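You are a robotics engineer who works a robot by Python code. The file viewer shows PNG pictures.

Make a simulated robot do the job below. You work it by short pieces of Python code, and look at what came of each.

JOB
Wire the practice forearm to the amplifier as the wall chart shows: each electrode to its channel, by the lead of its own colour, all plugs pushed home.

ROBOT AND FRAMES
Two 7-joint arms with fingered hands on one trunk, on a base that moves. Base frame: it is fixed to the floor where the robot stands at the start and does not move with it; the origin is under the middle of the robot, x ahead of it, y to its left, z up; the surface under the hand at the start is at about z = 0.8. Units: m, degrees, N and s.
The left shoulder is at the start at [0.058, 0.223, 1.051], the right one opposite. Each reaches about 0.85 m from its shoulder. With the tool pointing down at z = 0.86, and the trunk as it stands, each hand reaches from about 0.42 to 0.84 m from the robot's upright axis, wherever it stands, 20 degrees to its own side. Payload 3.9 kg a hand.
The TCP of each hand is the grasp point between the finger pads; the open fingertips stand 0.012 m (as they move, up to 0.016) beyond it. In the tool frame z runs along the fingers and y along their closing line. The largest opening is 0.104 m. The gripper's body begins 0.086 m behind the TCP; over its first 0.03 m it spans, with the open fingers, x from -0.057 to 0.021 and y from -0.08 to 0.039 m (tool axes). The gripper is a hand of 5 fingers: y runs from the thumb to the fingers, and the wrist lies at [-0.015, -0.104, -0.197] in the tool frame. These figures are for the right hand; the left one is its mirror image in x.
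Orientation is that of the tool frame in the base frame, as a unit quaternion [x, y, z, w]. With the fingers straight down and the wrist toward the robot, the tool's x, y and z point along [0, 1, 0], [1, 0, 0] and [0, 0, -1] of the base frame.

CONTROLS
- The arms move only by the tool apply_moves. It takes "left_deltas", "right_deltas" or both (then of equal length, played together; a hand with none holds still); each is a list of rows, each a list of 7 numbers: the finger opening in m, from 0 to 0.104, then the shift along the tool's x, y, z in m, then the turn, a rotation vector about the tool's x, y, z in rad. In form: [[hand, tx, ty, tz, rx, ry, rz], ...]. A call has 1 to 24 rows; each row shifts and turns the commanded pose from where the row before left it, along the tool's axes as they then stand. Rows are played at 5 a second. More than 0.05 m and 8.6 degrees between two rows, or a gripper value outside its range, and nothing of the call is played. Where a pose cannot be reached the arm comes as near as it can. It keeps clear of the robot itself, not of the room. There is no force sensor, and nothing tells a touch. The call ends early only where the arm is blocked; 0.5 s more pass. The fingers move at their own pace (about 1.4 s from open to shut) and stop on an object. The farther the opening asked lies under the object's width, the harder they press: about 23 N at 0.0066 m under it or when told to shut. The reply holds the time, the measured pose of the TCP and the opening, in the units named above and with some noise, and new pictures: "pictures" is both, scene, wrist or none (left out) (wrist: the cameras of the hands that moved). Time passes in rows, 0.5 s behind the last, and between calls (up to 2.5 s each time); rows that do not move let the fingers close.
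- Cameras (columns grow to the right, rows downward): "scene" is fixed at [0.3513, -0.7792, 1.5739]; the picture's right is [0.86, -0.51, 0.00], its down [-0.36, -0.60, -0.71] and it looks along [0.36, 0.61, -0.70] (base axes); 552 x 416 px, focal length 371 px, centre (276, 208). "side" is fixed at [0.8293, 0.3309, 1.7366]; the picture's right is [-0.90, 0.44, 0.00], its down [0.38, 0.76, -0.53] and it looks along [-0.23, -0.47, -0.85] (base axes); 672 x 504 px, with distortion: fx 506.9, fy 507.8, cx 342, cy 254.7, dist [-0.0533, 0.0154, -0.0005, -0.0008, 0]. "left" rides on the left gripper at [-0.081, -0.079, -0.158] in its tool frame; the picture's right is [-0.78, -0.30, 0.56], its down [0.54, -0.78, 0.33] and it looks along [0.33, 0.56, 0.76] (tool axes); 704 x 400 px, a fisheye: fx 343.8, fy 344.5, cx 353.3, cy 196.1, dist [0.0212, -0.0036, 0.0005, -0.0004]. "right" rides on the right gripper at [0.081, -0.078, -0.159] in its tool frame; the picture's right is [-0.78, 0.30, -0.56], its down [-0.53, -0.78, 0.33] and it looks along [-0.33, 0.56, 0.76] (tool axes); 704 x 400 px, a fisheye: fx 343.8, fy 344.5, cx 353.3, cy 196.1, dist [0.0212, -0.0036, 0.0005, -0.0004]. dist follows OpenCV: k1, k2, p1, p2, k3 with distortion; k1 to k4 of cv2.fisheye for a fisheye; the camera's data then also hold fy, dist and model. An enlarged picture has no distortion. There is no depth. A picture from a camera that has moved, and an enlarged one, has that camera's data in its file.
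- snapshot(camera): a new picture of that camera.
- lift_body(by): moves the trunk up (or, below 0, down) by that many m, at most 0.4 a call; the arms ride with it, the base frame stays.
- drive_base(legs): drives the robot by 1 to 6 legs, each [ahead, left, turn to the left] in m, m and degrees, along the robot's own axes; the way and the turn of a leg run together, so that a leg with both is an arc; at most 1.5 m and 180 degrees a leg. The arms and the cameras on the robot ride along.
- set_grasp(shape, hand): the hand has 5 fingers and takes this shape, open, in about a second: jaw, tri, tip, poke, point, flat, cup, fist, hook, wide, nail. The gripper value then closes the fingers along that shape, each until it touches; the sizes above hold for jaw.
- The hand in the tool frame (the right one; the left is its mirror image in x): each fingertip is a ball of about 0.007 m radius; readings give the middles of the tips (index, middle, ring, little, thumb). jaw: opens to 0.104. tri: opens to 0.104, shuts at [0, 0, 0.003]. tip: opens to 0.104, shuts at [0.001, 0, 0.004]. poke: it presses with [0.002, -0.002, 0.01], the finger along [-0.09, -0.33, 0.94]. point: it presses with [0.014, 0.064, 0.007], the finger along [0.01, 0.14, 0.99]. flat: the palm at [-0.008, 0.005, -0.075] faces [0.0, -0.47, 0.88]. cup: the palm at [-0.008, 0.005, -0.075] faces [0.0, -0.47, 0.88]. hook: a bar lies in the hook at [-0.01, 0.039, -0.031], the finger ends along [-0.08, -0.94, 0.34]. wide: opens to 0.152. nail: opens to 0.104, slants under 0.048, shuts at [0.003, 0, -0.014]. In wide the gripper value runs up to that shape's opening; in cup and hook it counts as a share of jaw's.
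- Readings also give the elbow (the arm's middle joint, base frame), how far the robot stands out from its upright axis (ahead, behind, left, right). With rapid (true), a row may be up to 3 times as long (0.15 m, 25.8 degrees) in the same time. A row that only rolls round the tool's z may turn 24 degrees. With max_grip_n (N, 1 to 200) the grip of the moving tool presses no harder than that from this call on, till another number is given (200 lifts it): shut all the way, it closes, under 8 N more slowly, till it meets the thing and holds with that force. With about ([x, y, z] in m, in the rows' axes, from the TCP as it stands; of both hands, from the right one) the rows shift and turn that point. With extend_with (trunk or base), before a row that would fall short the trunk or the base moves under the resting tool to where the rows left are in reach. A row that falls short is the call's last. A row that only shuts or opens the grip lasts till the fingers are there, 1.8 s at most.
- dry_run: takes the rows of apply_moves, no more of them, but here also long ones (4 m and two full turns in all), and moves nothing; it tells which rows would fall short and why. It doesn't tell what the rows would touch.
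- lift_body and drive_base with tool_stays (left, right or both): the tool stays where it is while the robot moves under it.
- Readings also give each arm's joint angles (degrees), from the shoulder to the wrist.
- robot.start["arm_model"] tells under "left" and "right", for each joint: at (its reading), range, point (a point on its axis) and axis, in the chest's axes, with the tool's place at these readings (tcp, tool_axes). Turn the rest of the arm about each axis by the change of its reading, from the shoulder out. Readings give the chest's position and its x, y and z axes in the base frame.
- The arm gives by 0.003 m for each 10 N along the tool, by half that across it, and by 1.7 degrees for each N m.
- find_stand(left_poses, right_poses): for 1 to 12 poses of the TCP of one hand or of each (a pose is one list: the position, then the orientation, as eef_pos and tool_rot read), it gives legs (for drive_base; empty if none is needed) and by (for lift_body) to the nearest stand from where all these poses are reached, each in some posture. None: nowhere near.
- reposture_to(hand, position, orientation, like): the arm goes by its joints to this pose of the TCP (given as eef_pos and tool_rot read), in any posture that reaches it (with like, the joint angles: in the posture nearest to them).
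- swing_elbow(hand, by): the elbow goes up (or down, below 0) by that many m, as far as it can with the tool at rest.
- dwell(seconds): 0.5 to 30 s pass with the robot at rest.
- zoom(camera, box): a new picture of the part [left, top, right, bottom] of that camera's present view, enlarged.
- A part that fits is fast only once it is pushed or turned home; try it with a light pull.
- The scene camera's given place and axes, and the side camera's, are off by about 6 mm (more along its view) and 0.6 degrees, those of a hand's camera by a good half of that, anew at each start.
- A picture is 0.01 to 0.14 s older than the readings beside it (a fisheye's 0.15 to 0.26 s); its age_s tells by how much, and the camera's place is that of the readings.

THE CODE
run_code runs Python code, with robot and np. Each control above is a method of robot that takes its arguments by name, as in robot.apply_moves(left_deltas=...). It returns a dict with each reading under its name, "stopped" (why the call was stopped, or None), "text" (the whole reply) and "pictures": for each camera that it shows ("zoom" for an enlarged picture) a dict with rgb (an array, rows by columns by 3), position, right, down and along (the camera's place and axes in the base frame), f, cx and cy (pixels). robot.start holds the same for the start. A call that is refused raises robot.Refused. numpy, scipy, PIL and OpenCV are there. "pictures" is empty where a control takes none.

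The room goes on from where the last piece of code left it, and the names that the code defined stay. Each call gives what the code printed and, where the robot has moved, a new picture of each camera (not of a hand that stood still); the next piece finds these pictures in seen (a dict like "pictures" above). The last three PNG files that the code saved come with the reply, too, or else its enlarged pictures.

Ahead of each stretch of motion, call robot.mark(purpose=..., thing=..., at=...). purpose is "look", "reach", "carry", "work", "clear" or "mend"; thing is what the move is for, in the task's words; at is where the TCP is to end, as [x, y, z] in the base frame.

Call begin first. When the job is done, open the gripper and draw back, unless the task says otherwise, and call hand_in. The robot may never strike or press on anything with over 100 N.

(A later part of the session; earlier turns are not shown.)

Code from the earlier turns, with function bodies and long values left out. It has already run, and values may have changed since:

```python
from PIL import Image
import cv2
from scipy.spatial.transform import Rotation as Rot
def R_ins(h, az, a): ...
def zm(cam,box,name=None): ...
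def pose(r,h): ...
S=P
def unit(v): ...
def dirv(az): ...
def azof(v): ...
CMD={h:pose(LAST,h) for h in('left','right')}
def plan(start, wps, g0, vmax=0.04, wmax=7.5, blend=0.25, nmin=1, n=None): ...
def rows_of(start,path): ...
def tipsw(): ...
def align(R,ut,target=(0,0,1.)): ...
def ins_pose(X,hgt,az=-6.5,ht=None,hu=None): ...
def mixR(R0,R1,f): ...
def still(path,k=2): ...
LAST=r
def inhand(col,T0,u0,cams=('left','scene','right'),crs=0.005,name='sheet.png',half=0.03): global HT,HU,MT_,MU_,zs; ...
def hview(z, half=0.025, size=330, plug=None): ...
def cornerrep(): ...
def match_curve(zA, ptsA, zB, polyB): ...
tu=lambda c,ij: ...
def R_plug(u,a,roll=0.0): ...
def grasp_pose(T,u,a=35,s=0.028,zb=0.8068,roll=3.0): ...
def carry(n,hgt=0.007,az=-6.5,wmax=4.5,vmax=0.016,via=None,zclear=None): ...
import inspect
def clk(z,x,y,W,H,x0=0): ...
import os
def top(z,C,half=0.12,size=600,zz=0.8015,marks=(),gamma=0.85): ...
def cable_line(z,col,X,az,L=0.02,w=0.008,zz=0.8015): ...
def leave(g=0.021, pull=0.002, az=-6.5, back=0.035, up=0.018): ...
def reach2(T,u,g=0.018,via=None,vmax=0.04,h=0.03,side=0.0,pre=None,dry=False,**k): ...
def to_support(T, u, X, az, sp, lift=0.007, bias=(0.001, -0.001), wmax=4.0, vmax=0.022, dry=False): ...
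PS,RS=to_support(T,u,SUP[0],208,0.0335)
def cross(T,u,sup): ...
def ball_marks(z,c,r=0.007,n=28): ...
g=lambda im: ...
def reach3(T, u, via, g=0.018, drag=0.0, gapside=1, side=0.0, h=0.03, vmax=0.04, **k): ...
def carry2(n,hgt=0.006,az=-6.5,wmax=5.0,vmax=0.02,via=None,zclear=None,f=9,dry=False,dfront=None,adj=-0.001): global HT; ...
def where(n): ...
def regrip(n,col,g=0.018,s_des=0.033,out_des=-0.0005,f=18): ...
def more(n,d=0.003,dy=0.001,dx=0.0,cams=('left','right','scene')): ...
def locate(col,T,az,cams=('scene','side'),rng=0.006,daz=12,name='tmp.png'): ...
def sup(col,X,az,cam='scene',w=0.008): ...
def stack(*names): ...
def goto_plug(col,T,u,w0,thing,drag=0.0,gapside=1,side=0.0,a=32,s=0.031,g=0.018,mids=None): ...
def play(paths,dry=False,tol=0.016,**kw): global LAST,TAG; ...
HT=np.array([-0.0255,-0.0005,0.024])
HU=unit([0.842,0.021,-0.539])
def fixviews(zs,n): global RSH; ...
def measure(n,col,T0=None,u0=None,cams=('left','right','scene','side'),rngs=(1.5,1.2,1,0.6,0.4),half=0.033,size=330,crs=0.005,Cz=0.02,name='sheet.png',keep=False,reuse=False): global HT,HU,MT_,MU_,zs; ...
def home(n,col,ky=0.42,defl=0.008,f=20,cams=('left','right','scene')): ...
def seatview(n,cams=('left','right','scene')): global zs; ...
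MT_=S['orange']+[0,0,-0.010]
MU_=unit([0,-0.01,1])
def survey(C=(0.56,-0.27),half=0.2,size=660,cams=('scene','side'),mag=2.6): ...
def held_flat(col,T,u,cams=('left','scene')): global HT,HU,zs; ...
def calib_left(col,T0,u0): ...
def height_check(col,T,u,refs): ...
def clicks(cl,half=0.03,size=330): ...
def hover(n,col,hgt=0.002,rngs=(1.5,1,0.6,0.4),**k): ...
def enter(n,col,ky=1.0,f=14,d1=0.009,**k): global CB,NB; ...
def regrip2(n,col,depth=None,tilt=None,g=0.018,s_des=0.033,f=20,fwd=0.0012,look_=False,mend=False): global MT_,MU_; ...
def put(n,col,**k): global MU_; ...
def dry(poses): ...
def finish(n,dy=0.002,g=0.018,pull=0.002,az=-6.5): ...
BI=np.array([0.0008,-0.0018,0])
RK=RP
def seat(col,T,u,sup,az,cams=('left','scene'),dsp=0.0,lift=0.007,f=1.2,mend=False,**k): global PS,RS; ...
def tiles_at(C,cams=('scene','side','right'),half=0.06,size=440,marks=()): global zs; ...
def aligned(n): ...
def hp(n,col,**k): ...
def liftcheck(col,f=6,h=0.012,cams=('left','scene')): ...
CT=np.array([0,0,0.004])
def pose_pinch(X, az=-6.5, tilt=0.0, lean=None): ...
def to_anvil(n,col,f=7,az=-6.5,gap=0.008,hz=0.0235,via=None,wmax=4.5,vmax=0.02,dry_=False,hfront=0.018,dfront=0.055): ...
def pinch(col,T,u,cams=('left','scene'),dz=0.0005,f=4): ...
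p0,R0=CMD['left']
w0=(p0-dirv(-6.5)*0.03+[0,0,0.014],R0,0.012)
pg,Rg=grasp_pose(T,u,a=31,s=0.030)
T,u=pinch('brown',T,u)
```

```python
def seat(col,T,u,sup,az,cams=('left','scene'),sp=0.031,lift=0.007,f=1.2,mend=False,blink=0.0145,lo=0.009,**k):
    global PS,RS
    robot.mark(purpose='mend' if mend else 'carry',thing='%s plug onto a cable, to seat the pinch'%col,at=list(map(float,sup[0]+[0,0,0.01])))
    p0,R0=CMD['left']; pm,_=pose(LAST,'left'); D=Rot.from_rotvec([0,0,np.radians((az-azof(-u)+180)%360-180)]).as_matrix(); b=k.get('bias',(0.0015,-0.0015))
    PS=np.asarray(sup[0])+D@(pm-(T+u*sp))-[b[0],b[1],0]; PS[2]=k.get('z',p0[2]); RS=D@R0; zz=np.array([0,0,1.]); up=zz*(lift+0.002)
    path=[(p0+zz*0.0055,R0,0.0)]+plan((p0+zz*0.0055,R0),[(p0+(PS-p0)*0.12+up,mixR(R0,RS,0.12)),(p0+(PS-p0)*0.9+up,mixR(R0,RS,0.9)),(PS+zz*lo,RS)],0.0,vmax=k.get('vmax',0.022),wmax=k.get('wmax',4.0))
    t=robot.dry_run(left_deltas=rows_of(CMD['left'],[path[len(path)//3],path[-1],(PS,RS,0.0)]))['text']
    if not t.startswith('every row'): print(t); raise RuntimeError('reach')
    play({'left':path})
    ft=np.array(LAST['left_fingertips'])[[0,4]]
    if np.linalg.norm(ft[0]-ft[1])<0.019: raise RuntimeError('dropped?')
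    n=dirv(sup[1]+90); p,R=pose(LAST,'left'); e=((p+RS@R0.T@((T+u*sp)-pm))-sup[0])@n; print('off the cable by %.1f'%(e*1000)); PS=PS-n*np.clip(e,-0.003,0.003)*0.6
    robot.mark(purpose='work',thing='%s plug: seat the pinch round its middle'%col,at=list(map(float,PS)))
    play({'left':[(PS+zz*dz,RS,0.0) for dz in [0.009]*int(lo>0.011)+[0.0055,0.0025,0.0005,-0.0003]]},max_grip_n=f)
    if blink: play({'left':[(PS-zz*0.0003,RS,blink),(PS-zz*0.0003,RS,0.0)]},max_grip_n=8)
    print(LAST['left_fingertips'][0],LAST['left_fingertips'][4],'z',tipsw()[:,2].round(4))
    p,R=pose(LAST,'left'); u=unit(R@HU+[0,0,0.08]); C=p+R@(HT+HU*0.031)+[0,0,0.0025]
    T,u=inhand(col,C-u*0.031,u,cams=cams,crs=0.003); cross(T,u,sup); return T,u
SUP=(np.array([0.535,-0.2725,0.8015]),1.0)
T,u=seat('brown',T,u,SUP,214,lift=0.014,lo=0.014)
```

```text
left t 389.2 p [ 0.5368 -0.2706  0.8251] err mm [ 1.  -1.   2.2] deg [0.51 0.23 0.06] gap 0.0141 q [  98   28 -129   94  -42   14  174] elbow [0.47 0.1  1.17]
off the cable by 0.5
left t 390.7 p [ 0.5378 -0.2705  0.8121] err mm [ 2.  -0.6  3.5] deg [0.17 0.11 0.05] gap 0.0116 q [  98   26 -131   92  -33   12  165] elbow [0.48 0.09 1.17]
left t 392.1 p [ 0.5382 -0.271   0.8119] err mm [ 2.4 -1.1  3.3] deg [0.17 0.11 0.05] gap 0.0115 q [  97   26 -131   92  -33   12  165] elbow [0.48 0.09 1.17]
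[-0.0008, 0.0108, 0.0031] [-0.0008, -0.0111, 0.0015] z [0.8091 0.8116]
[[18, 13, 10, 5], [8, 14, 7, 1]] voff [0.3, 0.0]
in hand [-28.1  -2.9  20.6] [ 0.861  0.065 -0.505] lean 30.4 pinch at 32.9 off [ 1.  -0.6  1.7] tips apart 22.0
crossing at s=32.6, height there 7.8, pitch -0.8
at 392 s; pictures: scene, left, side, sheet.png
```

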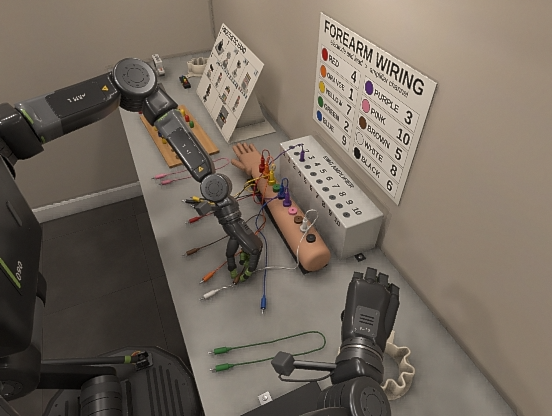

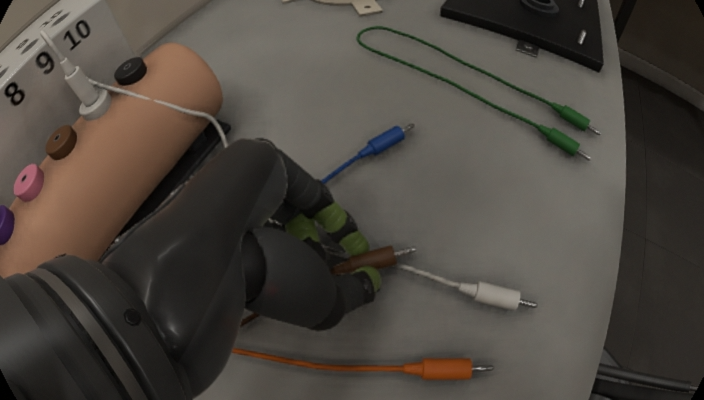

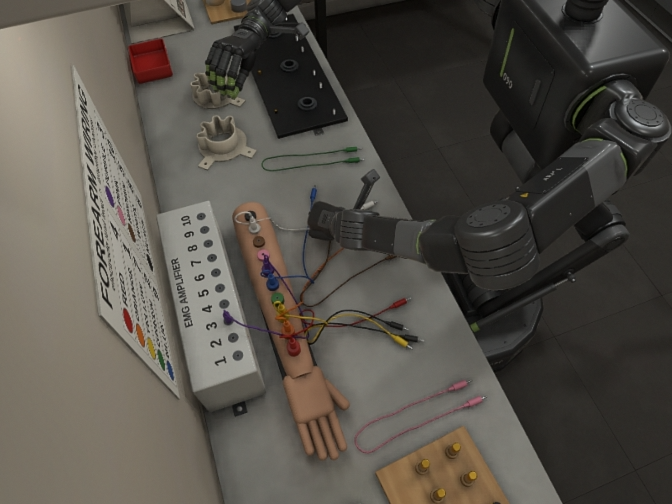

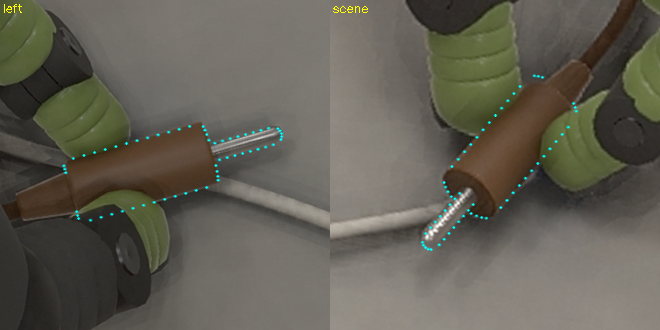

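```python
def apart():
    ft=np.array(LAST['left_fingertips'])[[0,4]]; return float(np.linalg.norm(ft[0]-ft[1]))
T,u=liftcheck('brown',f=9,h=0.014); os.rename('sheet.png','tmp.png')
p1,R1=pose_pinch(S['white']+[0,0,0.0235]-dirv(-6.5)*0.02,tilt=2.0)
via=[(np.array((0.55,-0.262,0.855)),RK(182,31)),(np.array((0.59,-0.266,0.905)),mixR(RK(172,31),R1,0.5))]
to_anvil('white','brown',f=9,via=via,wmax=3.6,dry_=True)
```

```text
left t 393.5 p [ 0.5375 -0.2717  0.8215] err mm [ 1.7 -1.8 -1.1] deg [ 0.32  0.01 -0.01] gap 0.0072 q [ 100   26 -133   94  -28   12  162] elbow [0.48 0.09 1.18]
[-0.0017, 0.011, 0.0034] [0.0005, -0.011, 0.0029]
[[17, 6, 11, 4], [12, 15, 9, 0]] voff [1.3, 0.0]
in hand [-27.6  -3.   22.2] [ 0.856  0.098 -0.508] lean 30.7 pinch at 33.0 off [1.3 0.2 2.2] tips apart 22.1
DRY 41 every row is in reach
left fingertips at the last pose, as now bent (base frame): [[0.703, -0.287, 0.914], [0.66, -0.264, 0.953], [0.664, -0.261, 0.97], [0.665, -0.258, 0.983], [0.705, -0.265, 0.913]]
at 394 s; pictures: scene, left, side, tmp.png
```

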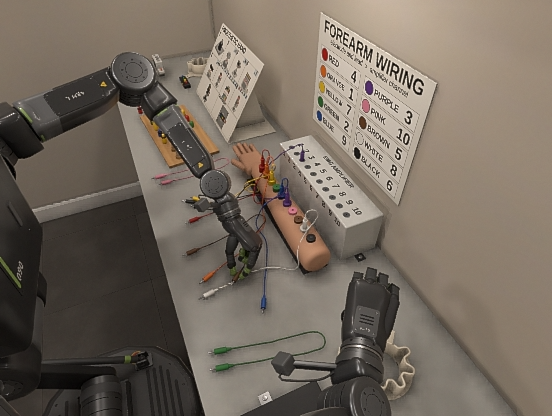

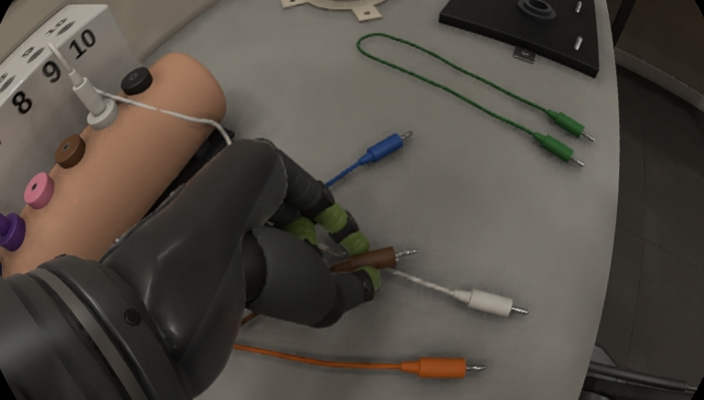

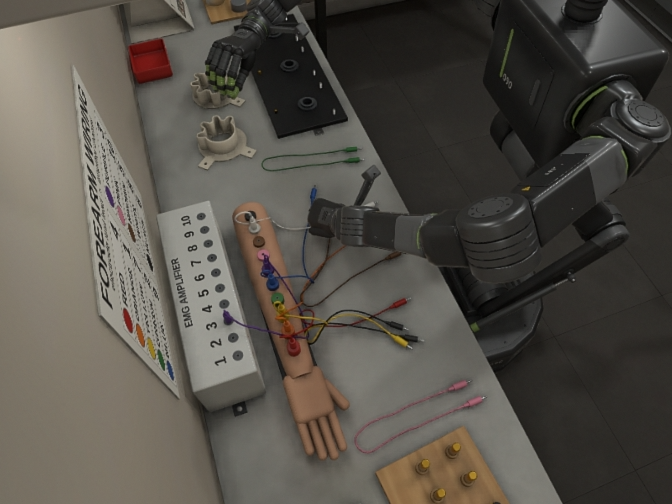

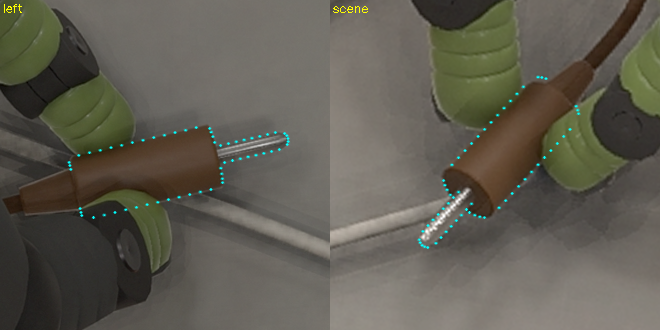

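```python
os.remove('tmp.png')
src=inspect.getsource(play).replace("tol=0.016,**kw","tol=0.016,hold=False,**kw").replace("        if r['stopped'] or bad:","        if hold and apart()<0.018:\n            rep('left'); raise RuntimeError('plug lost')\n        if r['stopped'] or bad:")
open('play_src.py','w').write(src); exec(compile(src,'play_src.py','exec'))
def to_anvil(n,col,f=9,az=-6.5,gap=0.008,hz=0.0245,via=None,wmax=4.0,vmax=0.02,dry_=False,hfront=0.018,dfront=0.055):
    p0,R0=CMD['left']; fw=dirv(az); p1,R1=pose_pinch(S[n]+[0,0.0007,hz]-fw*(0.0116+gap),az,tilt=2.0)
    front=p1-fw*dfront+[0,0,hfront]; m=p0+(front-p0)*0.42; m[2]=p0[2]+(front[2]-p0[2])*0.68
    wps=(via or [(m,mixR(R0,R1,0.47))])+[(front,R1),(p1,R1)]
    path=still(plan(CMD['left'],wps,0.0,vmax=vmax,wmax=wmax,blend=0.5),1)
    if dry_: return play({'left':path},dry=True)
    robot.mark(purpose='carry',thing='%s plug to the %s plug, to seat the pinch'%(col,n),at=list(map(float,p1)))
    r=play({'left':path},max_grip_n=f,hold=True); print(len(path),r['left_fingertips'][0],r['left_fingertips'][4])
    return measure(n,col,crs=0.003,half=0.036,Cz=0.015)
T,u=to_anvil('white','brown',f=9,via=via,wmax=3.8)
```

```text
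left t 402.5 p [ 0.7028 -0.2739  0.9163] err mm [ 2.9 -0.2 -0.5] deg [ 0.2   0.12 -0.16] gap 0.0064 q [ 102   26 -129   96  -18  -26   62] elbow [0.47 0.09 1.2 ]
39 [-0.0017, 0.011, 0.0034] [0.0005, -0.011, 0.0029]
L [-1.  -1.5 -1. ] 0.32 0.31 NO | R [-0.4  0.3 -0. ] 0.19 0.16  | 
inliers [[16, 15, 10, 5], [4, 1, 9, 1], [3, 5, 0, 2], [12, 2, 0, 5]] voff [0.16, 0.1, 0.03, 0.01]
in hand lean 25.2 skew 3.0 pinch at 33.3 out 2.9 | TIP-HOLE mm [-22.65   0.82  -9.63] tilt deg [7.7 1.7] tool-CMD [ 0.  -1.  -0.8]
at 403 s; pictures: scene, left, side, sheet.png
```

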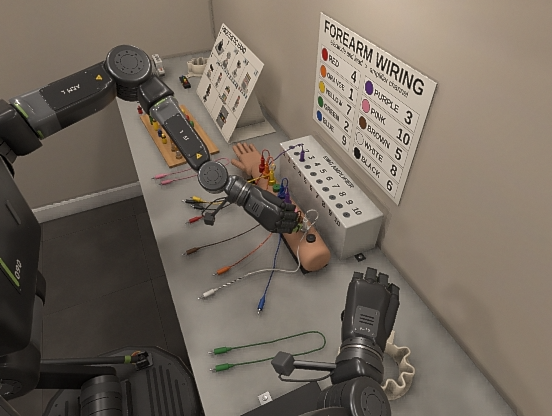

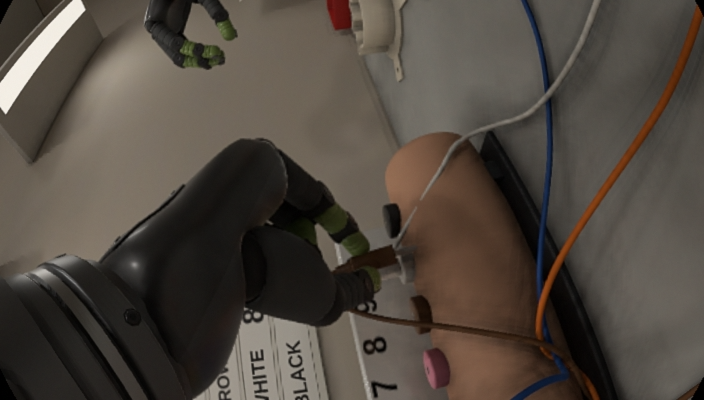

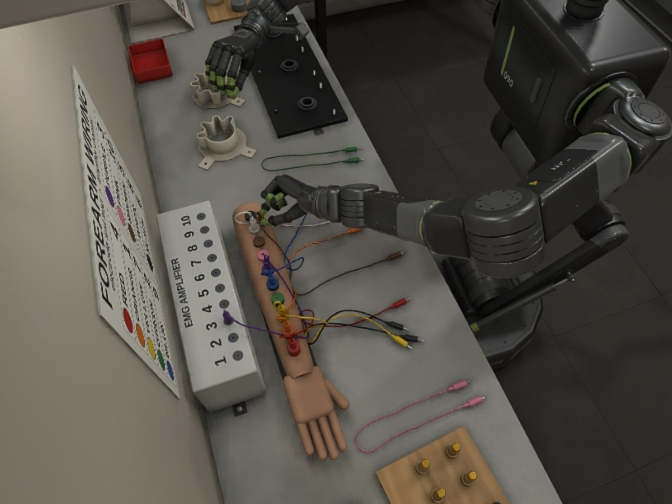

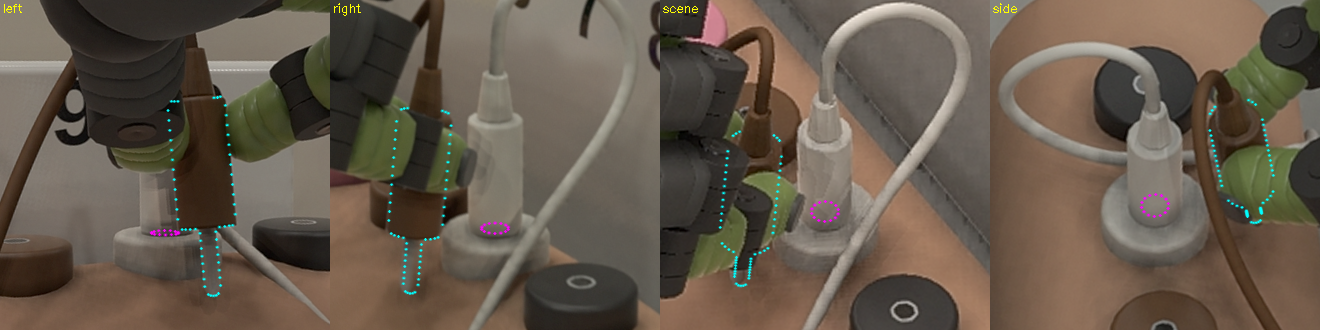

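```python
def anvil(n,col,out_des=-0.0012,f=1.2,extra=0.0016,az=-6.5,f2=12,hz=None):
    p0,R0=CMD['left']; fw=dirv(az); lf=dirv(az+90); s=(CT-HT)@HU; X=MT_+MU_*s-S[n]; out=(HT+HU*s-CT)@unit([-HU[2],0,HU[0]])
    d0=-(X@fw)-0.0118; d1=d0+(out-out_des)+extra; lat=-(X@lf); dz=0 if hz is None else hz-X[2]
    print('to contact %.1f, all %.1f, sideways %.1f, pinch height %.1f'%(d0*1000,d1*1000,lat*1000,X[2]*1000))
    b=p0+lf*lat+[0,0,dz]; robot.mark(purpose='work',thing='%s plug: seat the pinch against the %s plug'%(col,n),at=list(map(float,b+fw*d1)))
    play({'left':[(b+fw*d,R0,0.0) for d in (d0*0.55,d0,d0+(d1-d0)*0.35,d0+(d1-d0)*0.7,d1,d1)]},max_grip_n=f)
    print('apart %.1f'%(apart()*1000),LAST['left_fingertips'][0],LAST['left_fingertips'][4])
    u=unit([0,0,1]+fw*0.07); return measure(n,col,T0=S[n]+[0,0,X[2]+dz]-fw*0.0118-u*s,u0=u,crs=0.002,half=0.033,Cz=0.015)
T,u=anvil('white','brown')
```

```text
to contact 6.4, all 12.1, sideways 0.3, pinch height 23.3
left t 404.4 p [ 0.7126 -0.2767  0.9184] err mm [ 0.6 -1.9  1.6] deg [ 0.2   0.01 -0.16] gap 0.008 q [ 101   26 -128   94  -19  -24   62] elbow [0.47 0.09 1.19]
apart 23.8 [-0.0011, 0.0116, 0.0039] [0.0002, -0.0121, 0.0028]
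L [-0.3 -0.5 -0.3] 0.27 0.24 NO | R [-0.3  0.3  0.2] 0.25 0.21  | 
inliers [[18, 14, 14, 2], [9, 12, 9, 2], [2, 8, 1, 4], [13, 8, 6, 1]] voff [1.11, 0.12, 0.04, 0.04]
in hand lean 28.1 skew -1.3 pinch at 34.1 out -1.6 | TIP-HOLE mm [-14.06  -2.63  -9.08] tilt deg [5.4 6.2] tool-CMD [-0.3 -0.6 -0. ]
at 405 s; pictures: scene, left, side, sheet.png
```

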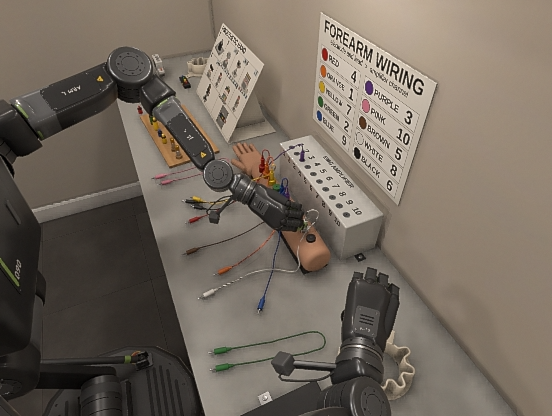

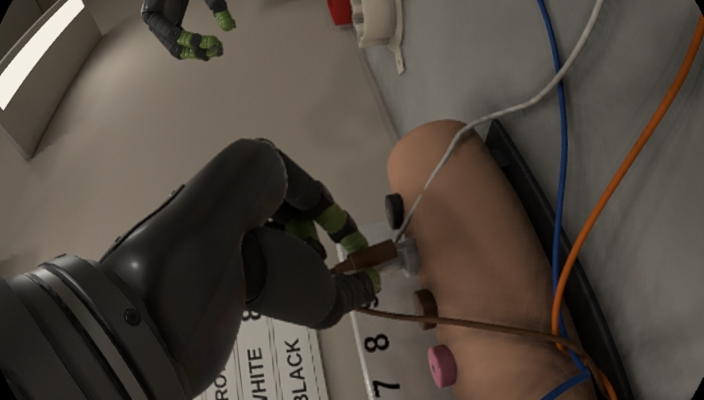

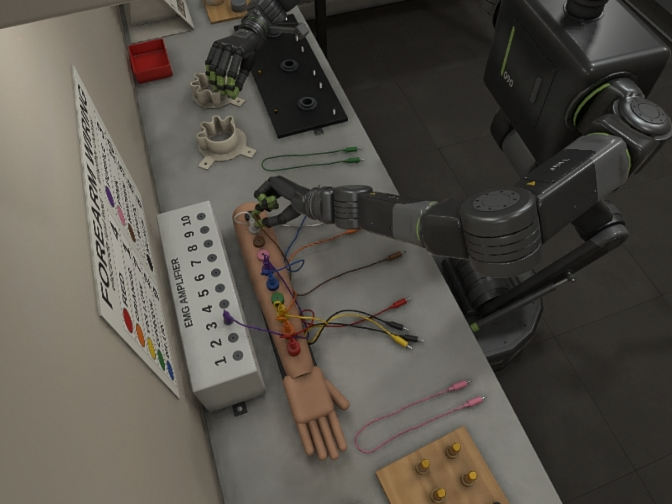

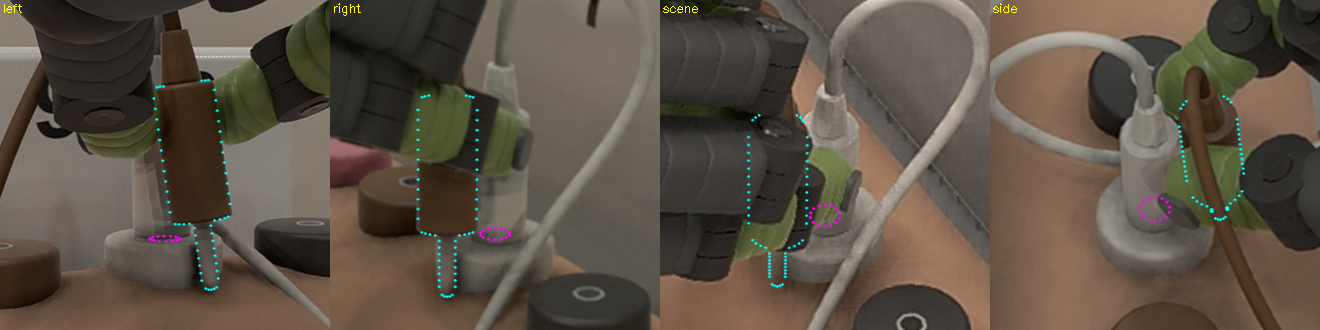

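```python
def from_anvil(n,col,f=14,hgt=0.005,az=-6.5,clear=0.0,via=None):
    p0,R0=CMD['left']; fw=dirv(-6.5); p1,R1=ins_pose(S[n],hgt,az=az); amp=not isinstance(n,str)
    pb=p0-fw*0.004; robot.mark(purpose='carry',thing='%s plug to %s'%(col,where(n)),at=list(map(float,p1)))
    zc=p1[2]+(0.014 if amp else 0.008)+clear
    if via is None:
        a=p0-fw*0.012; a[2]=p0[2]+(zc-p0[2])*(0.85 if not amp else 0.8); b=p1-fw*(0.012 if not amp else 0.03); b[2]=zc
        via=[(a,mixR(R0,R1,0.5))]+([(np.r_[(a+(b-a)*0.3)[:2],zc+0.004],R1)] if amp else [])+[(b,R1)]
    path=[(p0-fw*0.0015,R0,0.0),(pb+[0,0,0.002],R0,0.0)]+still(plan((pb+[0,0,0.002],R0),via+[(p1,R1)],0.0,vmax=0.022,wmax=5,blend=0.5),1)
    r=play({'left':path},max_grip_n=f,hold=True); print(len(path),r['left_fingertips'][0],r['left_fingertips'][4])
    return measure(n,col,crs=0.004,half=0.033)
T,u=from_anvil('brown','brown')
```

```text
left t 406.4 p [ 0.729  -0.244   0.9315] err mm [ 2.7 -1.1  0.4] deg [ 0.33  0.03 -0.01] gap 0.0071 q [ 105   29 -129   96  -12  -24   49] elbow [0.47 0.11 1.2 ]
8 [-0.0011, 0.0101, 0.0039] [0.0002, -0.0115, 0.0035]
L [-1.  -1.1 -1.7] 0.49 0.36  | R [-0.3  0.2  0. ] 0.51 0.39  | 
inliers [[14, 16, 13, 5], [8, 14, 10, 5], [1, 1, 2, 4], [7, 8, 5, 4]] voff [0.09, 0.1, 0.04, 0.04]
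in hand lean 27.6 skew 3.7 pinch at 34.0 out -2.3 | TIP-HOLE mm [-0.7   2.81  4.66] tilt deg [-0.  -5.2] tool-CMD [-0.  -0.5 -0.6]
at 407 s; pictures: scene, left, side, sheet.png
```

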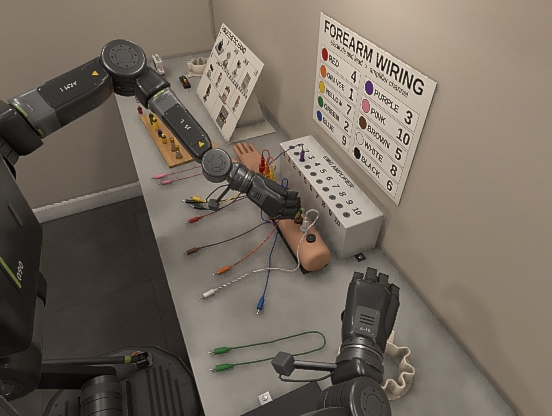

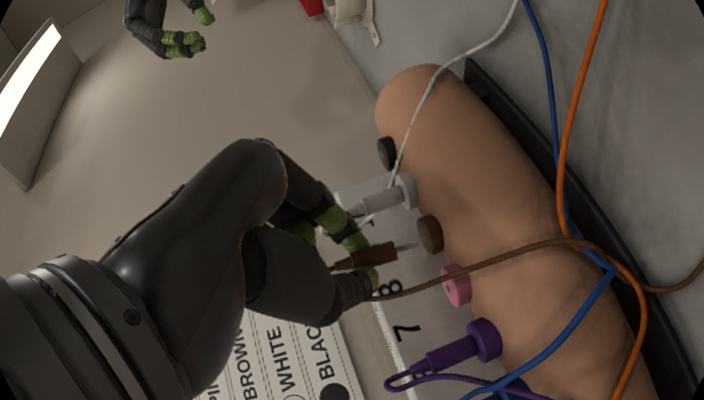

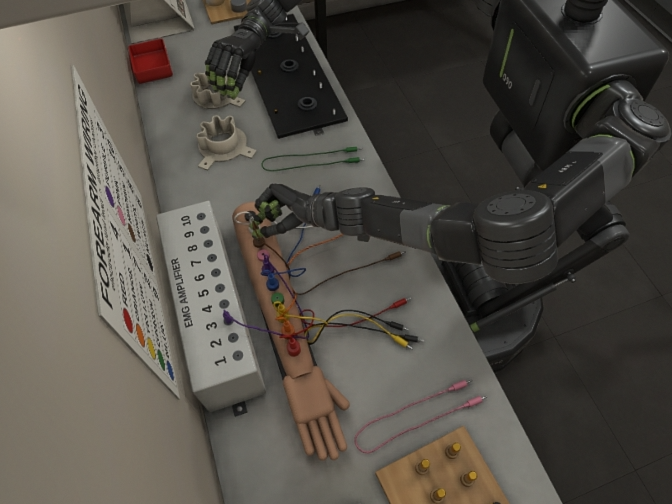

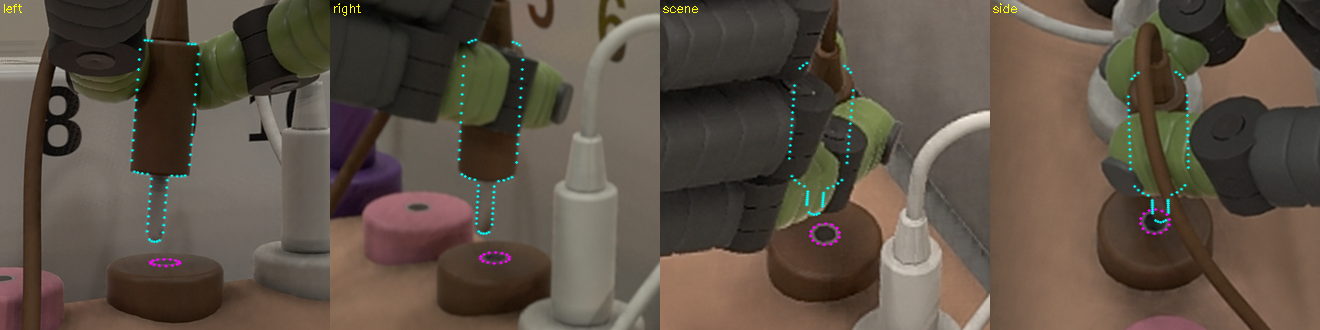

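```python
def put2(n,col,f=16,**k):
    # for a centred pinch: straight in; regrip only if the plug has slid
    if not enter(n,col,f=f): print('NOT pushed home'); return
    s=(CT-HT)@HU; out=(HT+HU*s-CT)@unit([-HU[2],0,HU[0]])
    if s<0.027 or out>0.0015:
        global MU_
        ap=regrip2(n,col); MU_=unit(MU_*[0.6,0.6,1])
        if not 0.0185<ap<0.024: print('regrip doubtful'); seatview(n); stack('in.png','sheet.png'); return
    home(n,col,**k); stack('in.png','sheet.png')
def hp(n,col,fn=None,**k):
    hover(n,col,hgt=0.002,name='hov.png')
    if not aligned(n): print('not aligned'); return
    (fn or put2)(n,col,**k)
    if os.path.exists('in.png'): stack('hov.png','in.png')
    else: stack('hov.png','sheet.png')
hp('brown','brown')
```

```text
left t 407.9 p [ 0.7301 -0.2444  0.9276] err mm [ 3.1 -2.  -0.9] deg [0.09 0.18 0.08] gap 0.0071 q [  98   33 -122   95  -19  -23   51] elbow [0.47 0.13 1.18]
L [ 0.6  1.  -0.1] 0.41 0.33  | R [-0.2  0.3  0.2] 0.50 0.39  | 
inliers [[17, 16, 12, 5], [11, 14, 10, 5], [2, 8, 2, 3], [9, 2, 4, 5]] voff [0.11, 0.28, 0.02, 0.05]
in hand lean 26.8 skew 4.4 pinch at 34.0 out -2.0 | TIP-HOLE mm [-0.02  0.26  1.91] tilt deg [ 0.7 -0.8] tool-CMD [ 0.1 -0.6 -0.7]
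left t 409.6 p [ 0.7288 -0.2429  0.9203] err mm [ 2.  -1.7  2.7] deg [ 0.51  0.01 -0.06] gap 0.0046 q [  96   34 -120   95  -21  -23   51] elbow [0.47 0.13 1.16]
[-0.0044  0.011   0.0054] [-0.0002 -0.0078  0.0036] apart 19.3
L [ 1.   1.9 -1.2] 0.27 0.26 NO | R [ 0.  -0.1 -0.2] 0.44 0.36  | 
inliers [[16, 8, 11, 0], [9, 9, 11, 0], [2, 2, 0, 0], [2, 2, 5, 0]] voff [0.72, 0.11, 0.01, 0.01]
in hand lean 29.3 skew 6.5 pinch at 34.6 out -2.8 | TIP-HOLE mm [ 1.11  1.49 -7.95] tilt deg [-2.5 -2.3] tool-CMD [ 0.6 -0.   1.2]
NOT pushed home
at 410 s; pictures: scene, left, side, sheet.png
```

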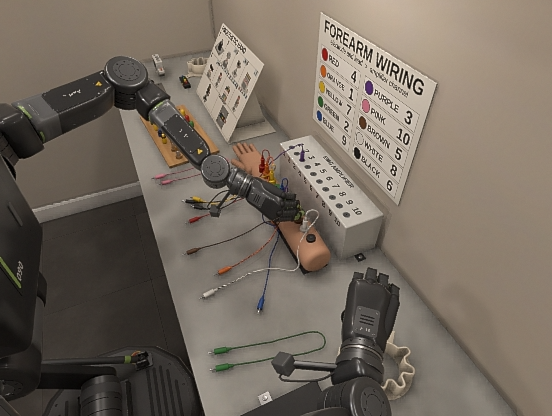

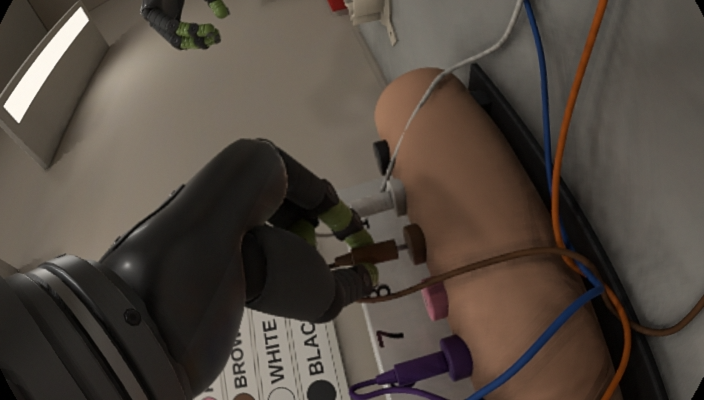

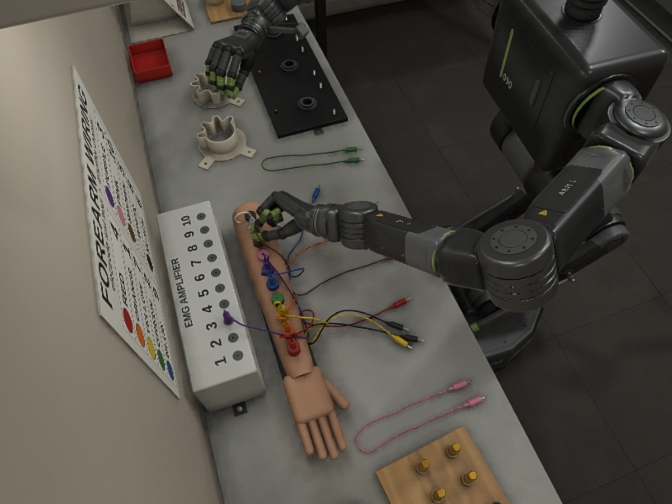

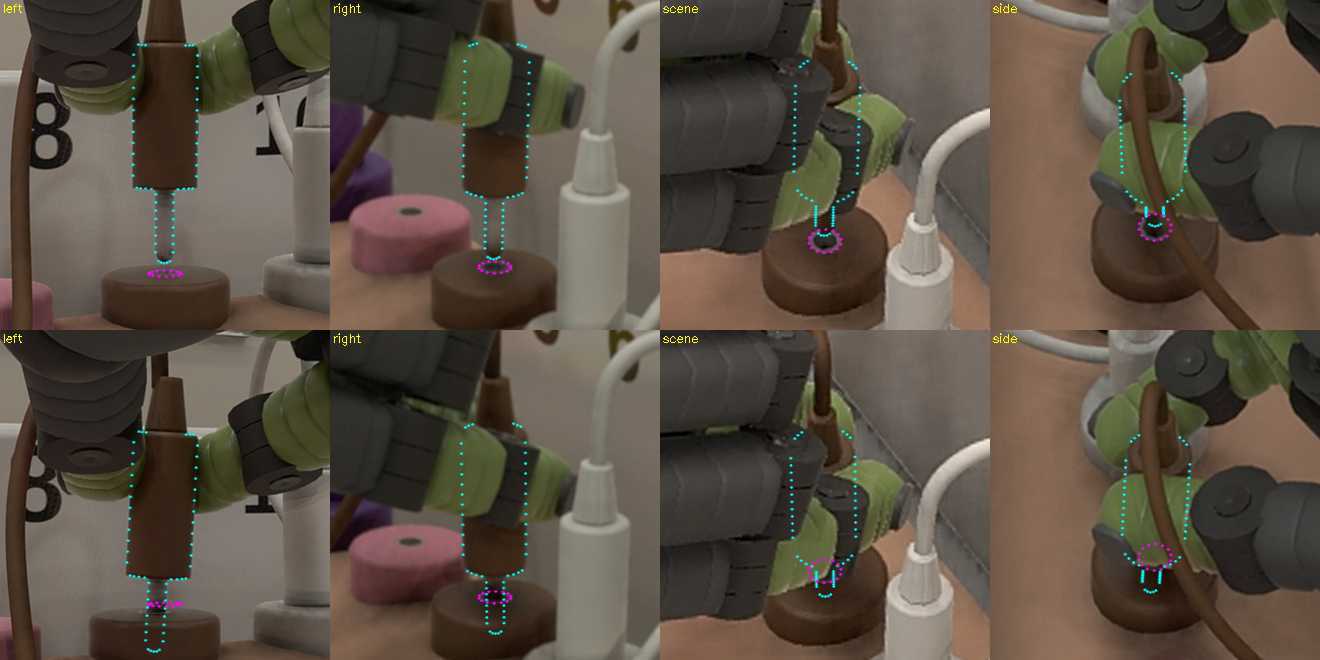

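```python
MT_=S['brown']-[0,0,0.0075]; MU_=unit([-0.015,-0.04,1]); home('brown','brown')
```

```text
left t 411.6 p [ 0.731  -0.2395  0.9119] err mm [ 3.8 -2.1  7.9] deg [ 0.01 -0.37  0.06] gap 0.0049 q [  93   34 -119   94  -24  -23   51] elbow [0.47 0.13 1.15]
D 13.6 [-0.0008, 0.0116, 0.0038] [0.0026, -0.0052, 0.0]
at 412 s; pictures: scene, left, side, sheet.png
```

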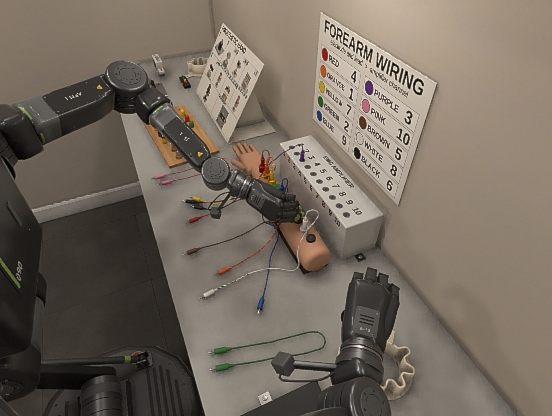

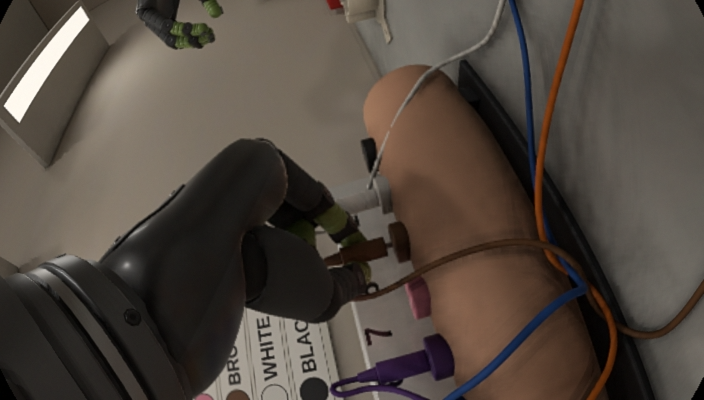

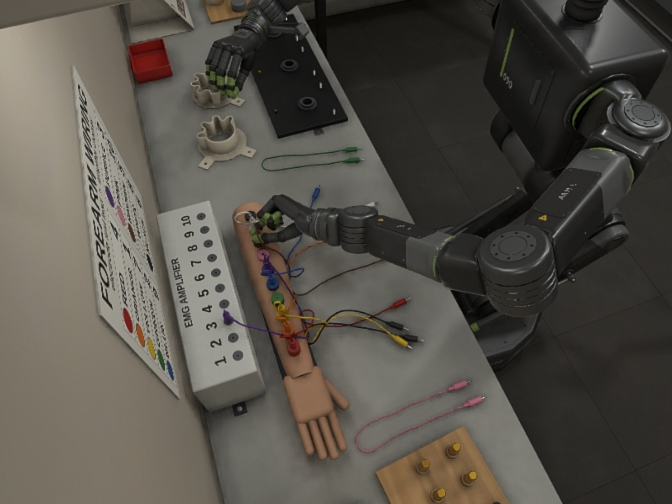

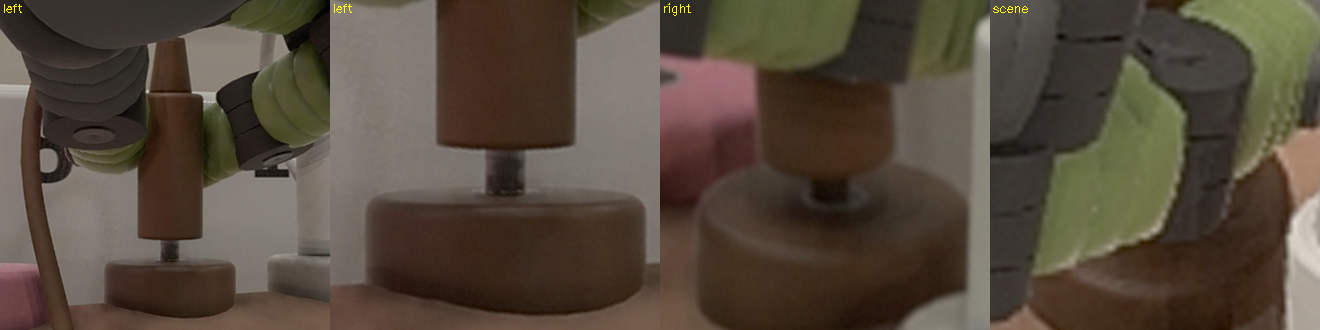

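```python
ap=regrip2('brown','brown',depth=0.0103,tilt=(0.0,0.0),mend=True,fwd=0.0008)
if 0.0185<ap<0.024: home('brown','brown')
else: seatview('brown')
```

```text
shift [-2.3 -4.9  2.3] unload [ 0.7 -0.1  7.5]
left t 415.1 p [ 0.7288 -0.2435  0.9129] err mm [ 3.2 -1.1 -0.9] deg [0.29 0.03 0.07] gap 0.007 q [  95   33 -121   94  -23  -24   52] elbow [0.46 0.13 1.16]
[-0.0013  0.0103  0.004 ] [ 0.0002 -0.0101  0.0023] apart 20.5
left t 416.7 p [ 0.7282 -0.2425  0.9075] err mm [ 2.6 -3.4  6.2] deg [-0.09 -0.37  0.  ] gap 0.0067 q [  92   34 -119   93  -25  -23   53] elbow [0.46 0.13 1.15]
D 12.5 [-0.001, 0.0108, 0.0048] [0.0011, -0.0092, 0.0021]
at 417 s; pictures: scene, left, side, sheet.png
```

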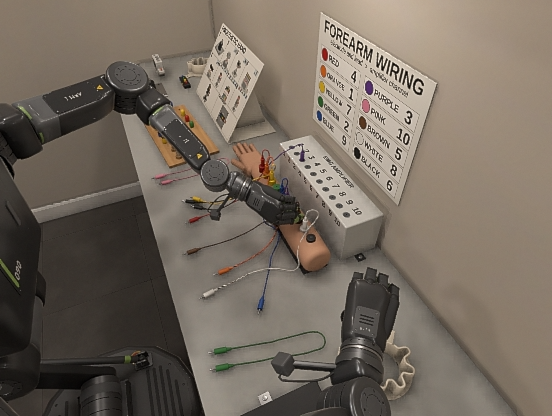

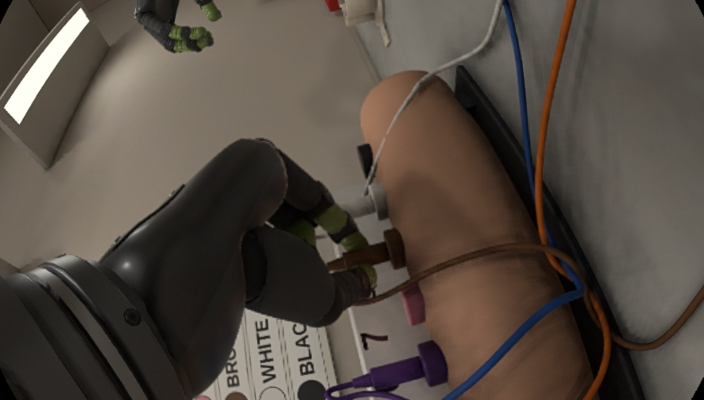

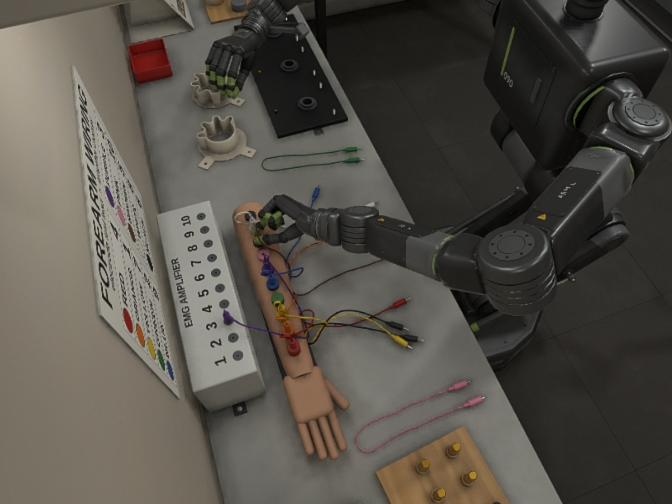

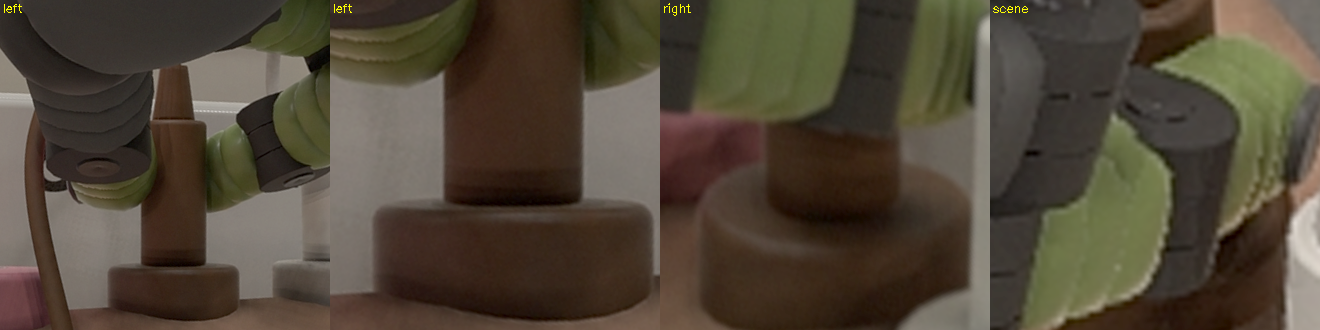

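```python
a=zm('scene',[140,130,400,326]); b=zm('side',[200,130,500,460])
A=cv2.resize(a['rgb'],(930,700),interpolation=cv2.INTER_CUBIC); B=cv2.resize(b['rgb'],(int(700*b['rgb'].shape[1]/b['rgb'].shape[0]),700),interpolation=cv2.INTER_CUBIC)
Image.fromarray(g(np.hstack([A,B]))).save('sheet.png')
```

```text
at 417 s; pictures: sheet.png
```

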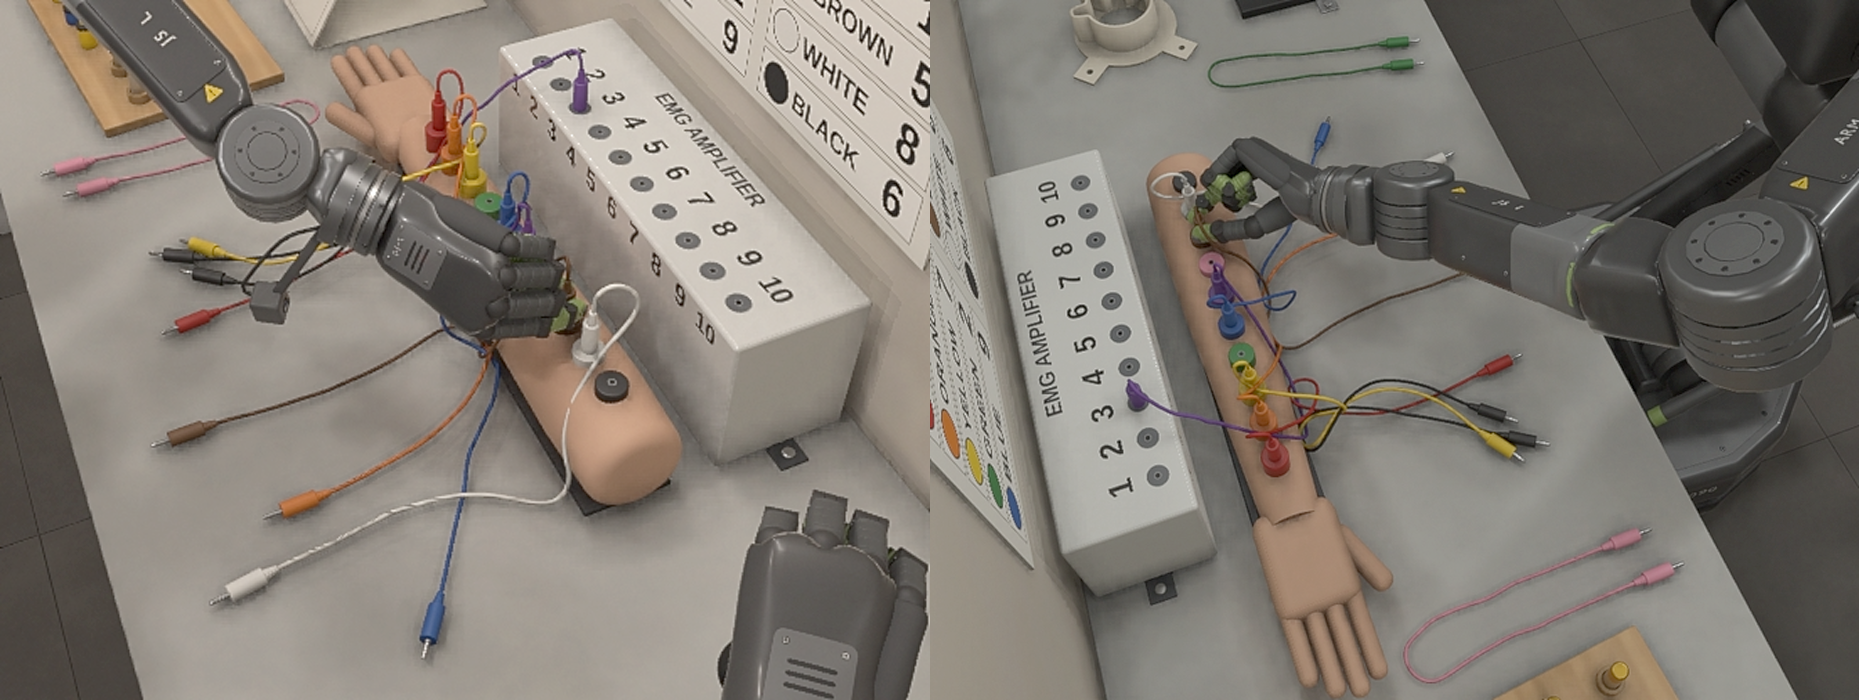

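```python
def scene_pt(z,x,y,W,H,x0=0): return clk(z,x,y,W,H,x0)
t=scene_pt(a,211,604,930,700); r=scene_pt(a,266,578,930,700); T,u=locate('white',t,azof(t-r),cams=('scene',))
t=scene_pt(a,426,659,930,700); r=scene_pt(a,434,612,930,700); ST,SU=locate('blue',t,azof(t-r),name='tmp2.png')
w0=finish('brown')
T,u=goto_plug('white',T-BI,u,w0,'white lead, second plug',s=0.030)
T,u=pinch('white',T+BI,u); stack('tmp.png','tmp2.png','sheet.png')
```

```text
lying white tip [ 0.4301 -0.2779  0.8054] az 182.9 score 0.69 [[24, 1, 6, 3]] [0.0]
lying blue tip [ 0.5306 -0.3858  0.8053] az 228.0 score 1.51 [[12, 10, 5, 1], [17, 9, 8, 5]] [0.1, 0.1]
left t 418.6 p [ 0.7261 -0.2415  0.9073] err mm [ 0.5 -0.4  0.4] deg [ 0.36  0.18 -0.03] gap 0.0192 q [  93   33 -120   94  -24  -23   52] elbow [0.46 0.13 1.16]
left t 424.7 p [ 0.4621 -0.2768  0.8127] err mm [ 0.3 -1.1  3.3] deg [-0.14  0.21 -0.36] gap 0.0182 q [ 54  23 -64  84  95 -73 -19] elbow [0.42 0.08 0.97]
21 tips z [0.8088 0.8111] mid - plug [ 0.7 -1.1  4.5]
left t 426.0 p [ 0.465  -0.2767  0.8115] err mm [ 3.2 -1.   2.6] deg [-0.19  0.2  -0.11] gap 0.0139 q [ 54  23 -64  84  95 -73 -19] elbow [0.42 0.09 0.98]
[[13, 7, 11, 2], [13, 0, 6, 3]] T [ 0.43   -0.2766  0.8056] az 181.2 pinch at 32.6 off [2.4 0.9 3.9] apart 22.6 z [0.8095 0.8101]
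at 426 s; pictures: scene, left, side, sheet.png
```

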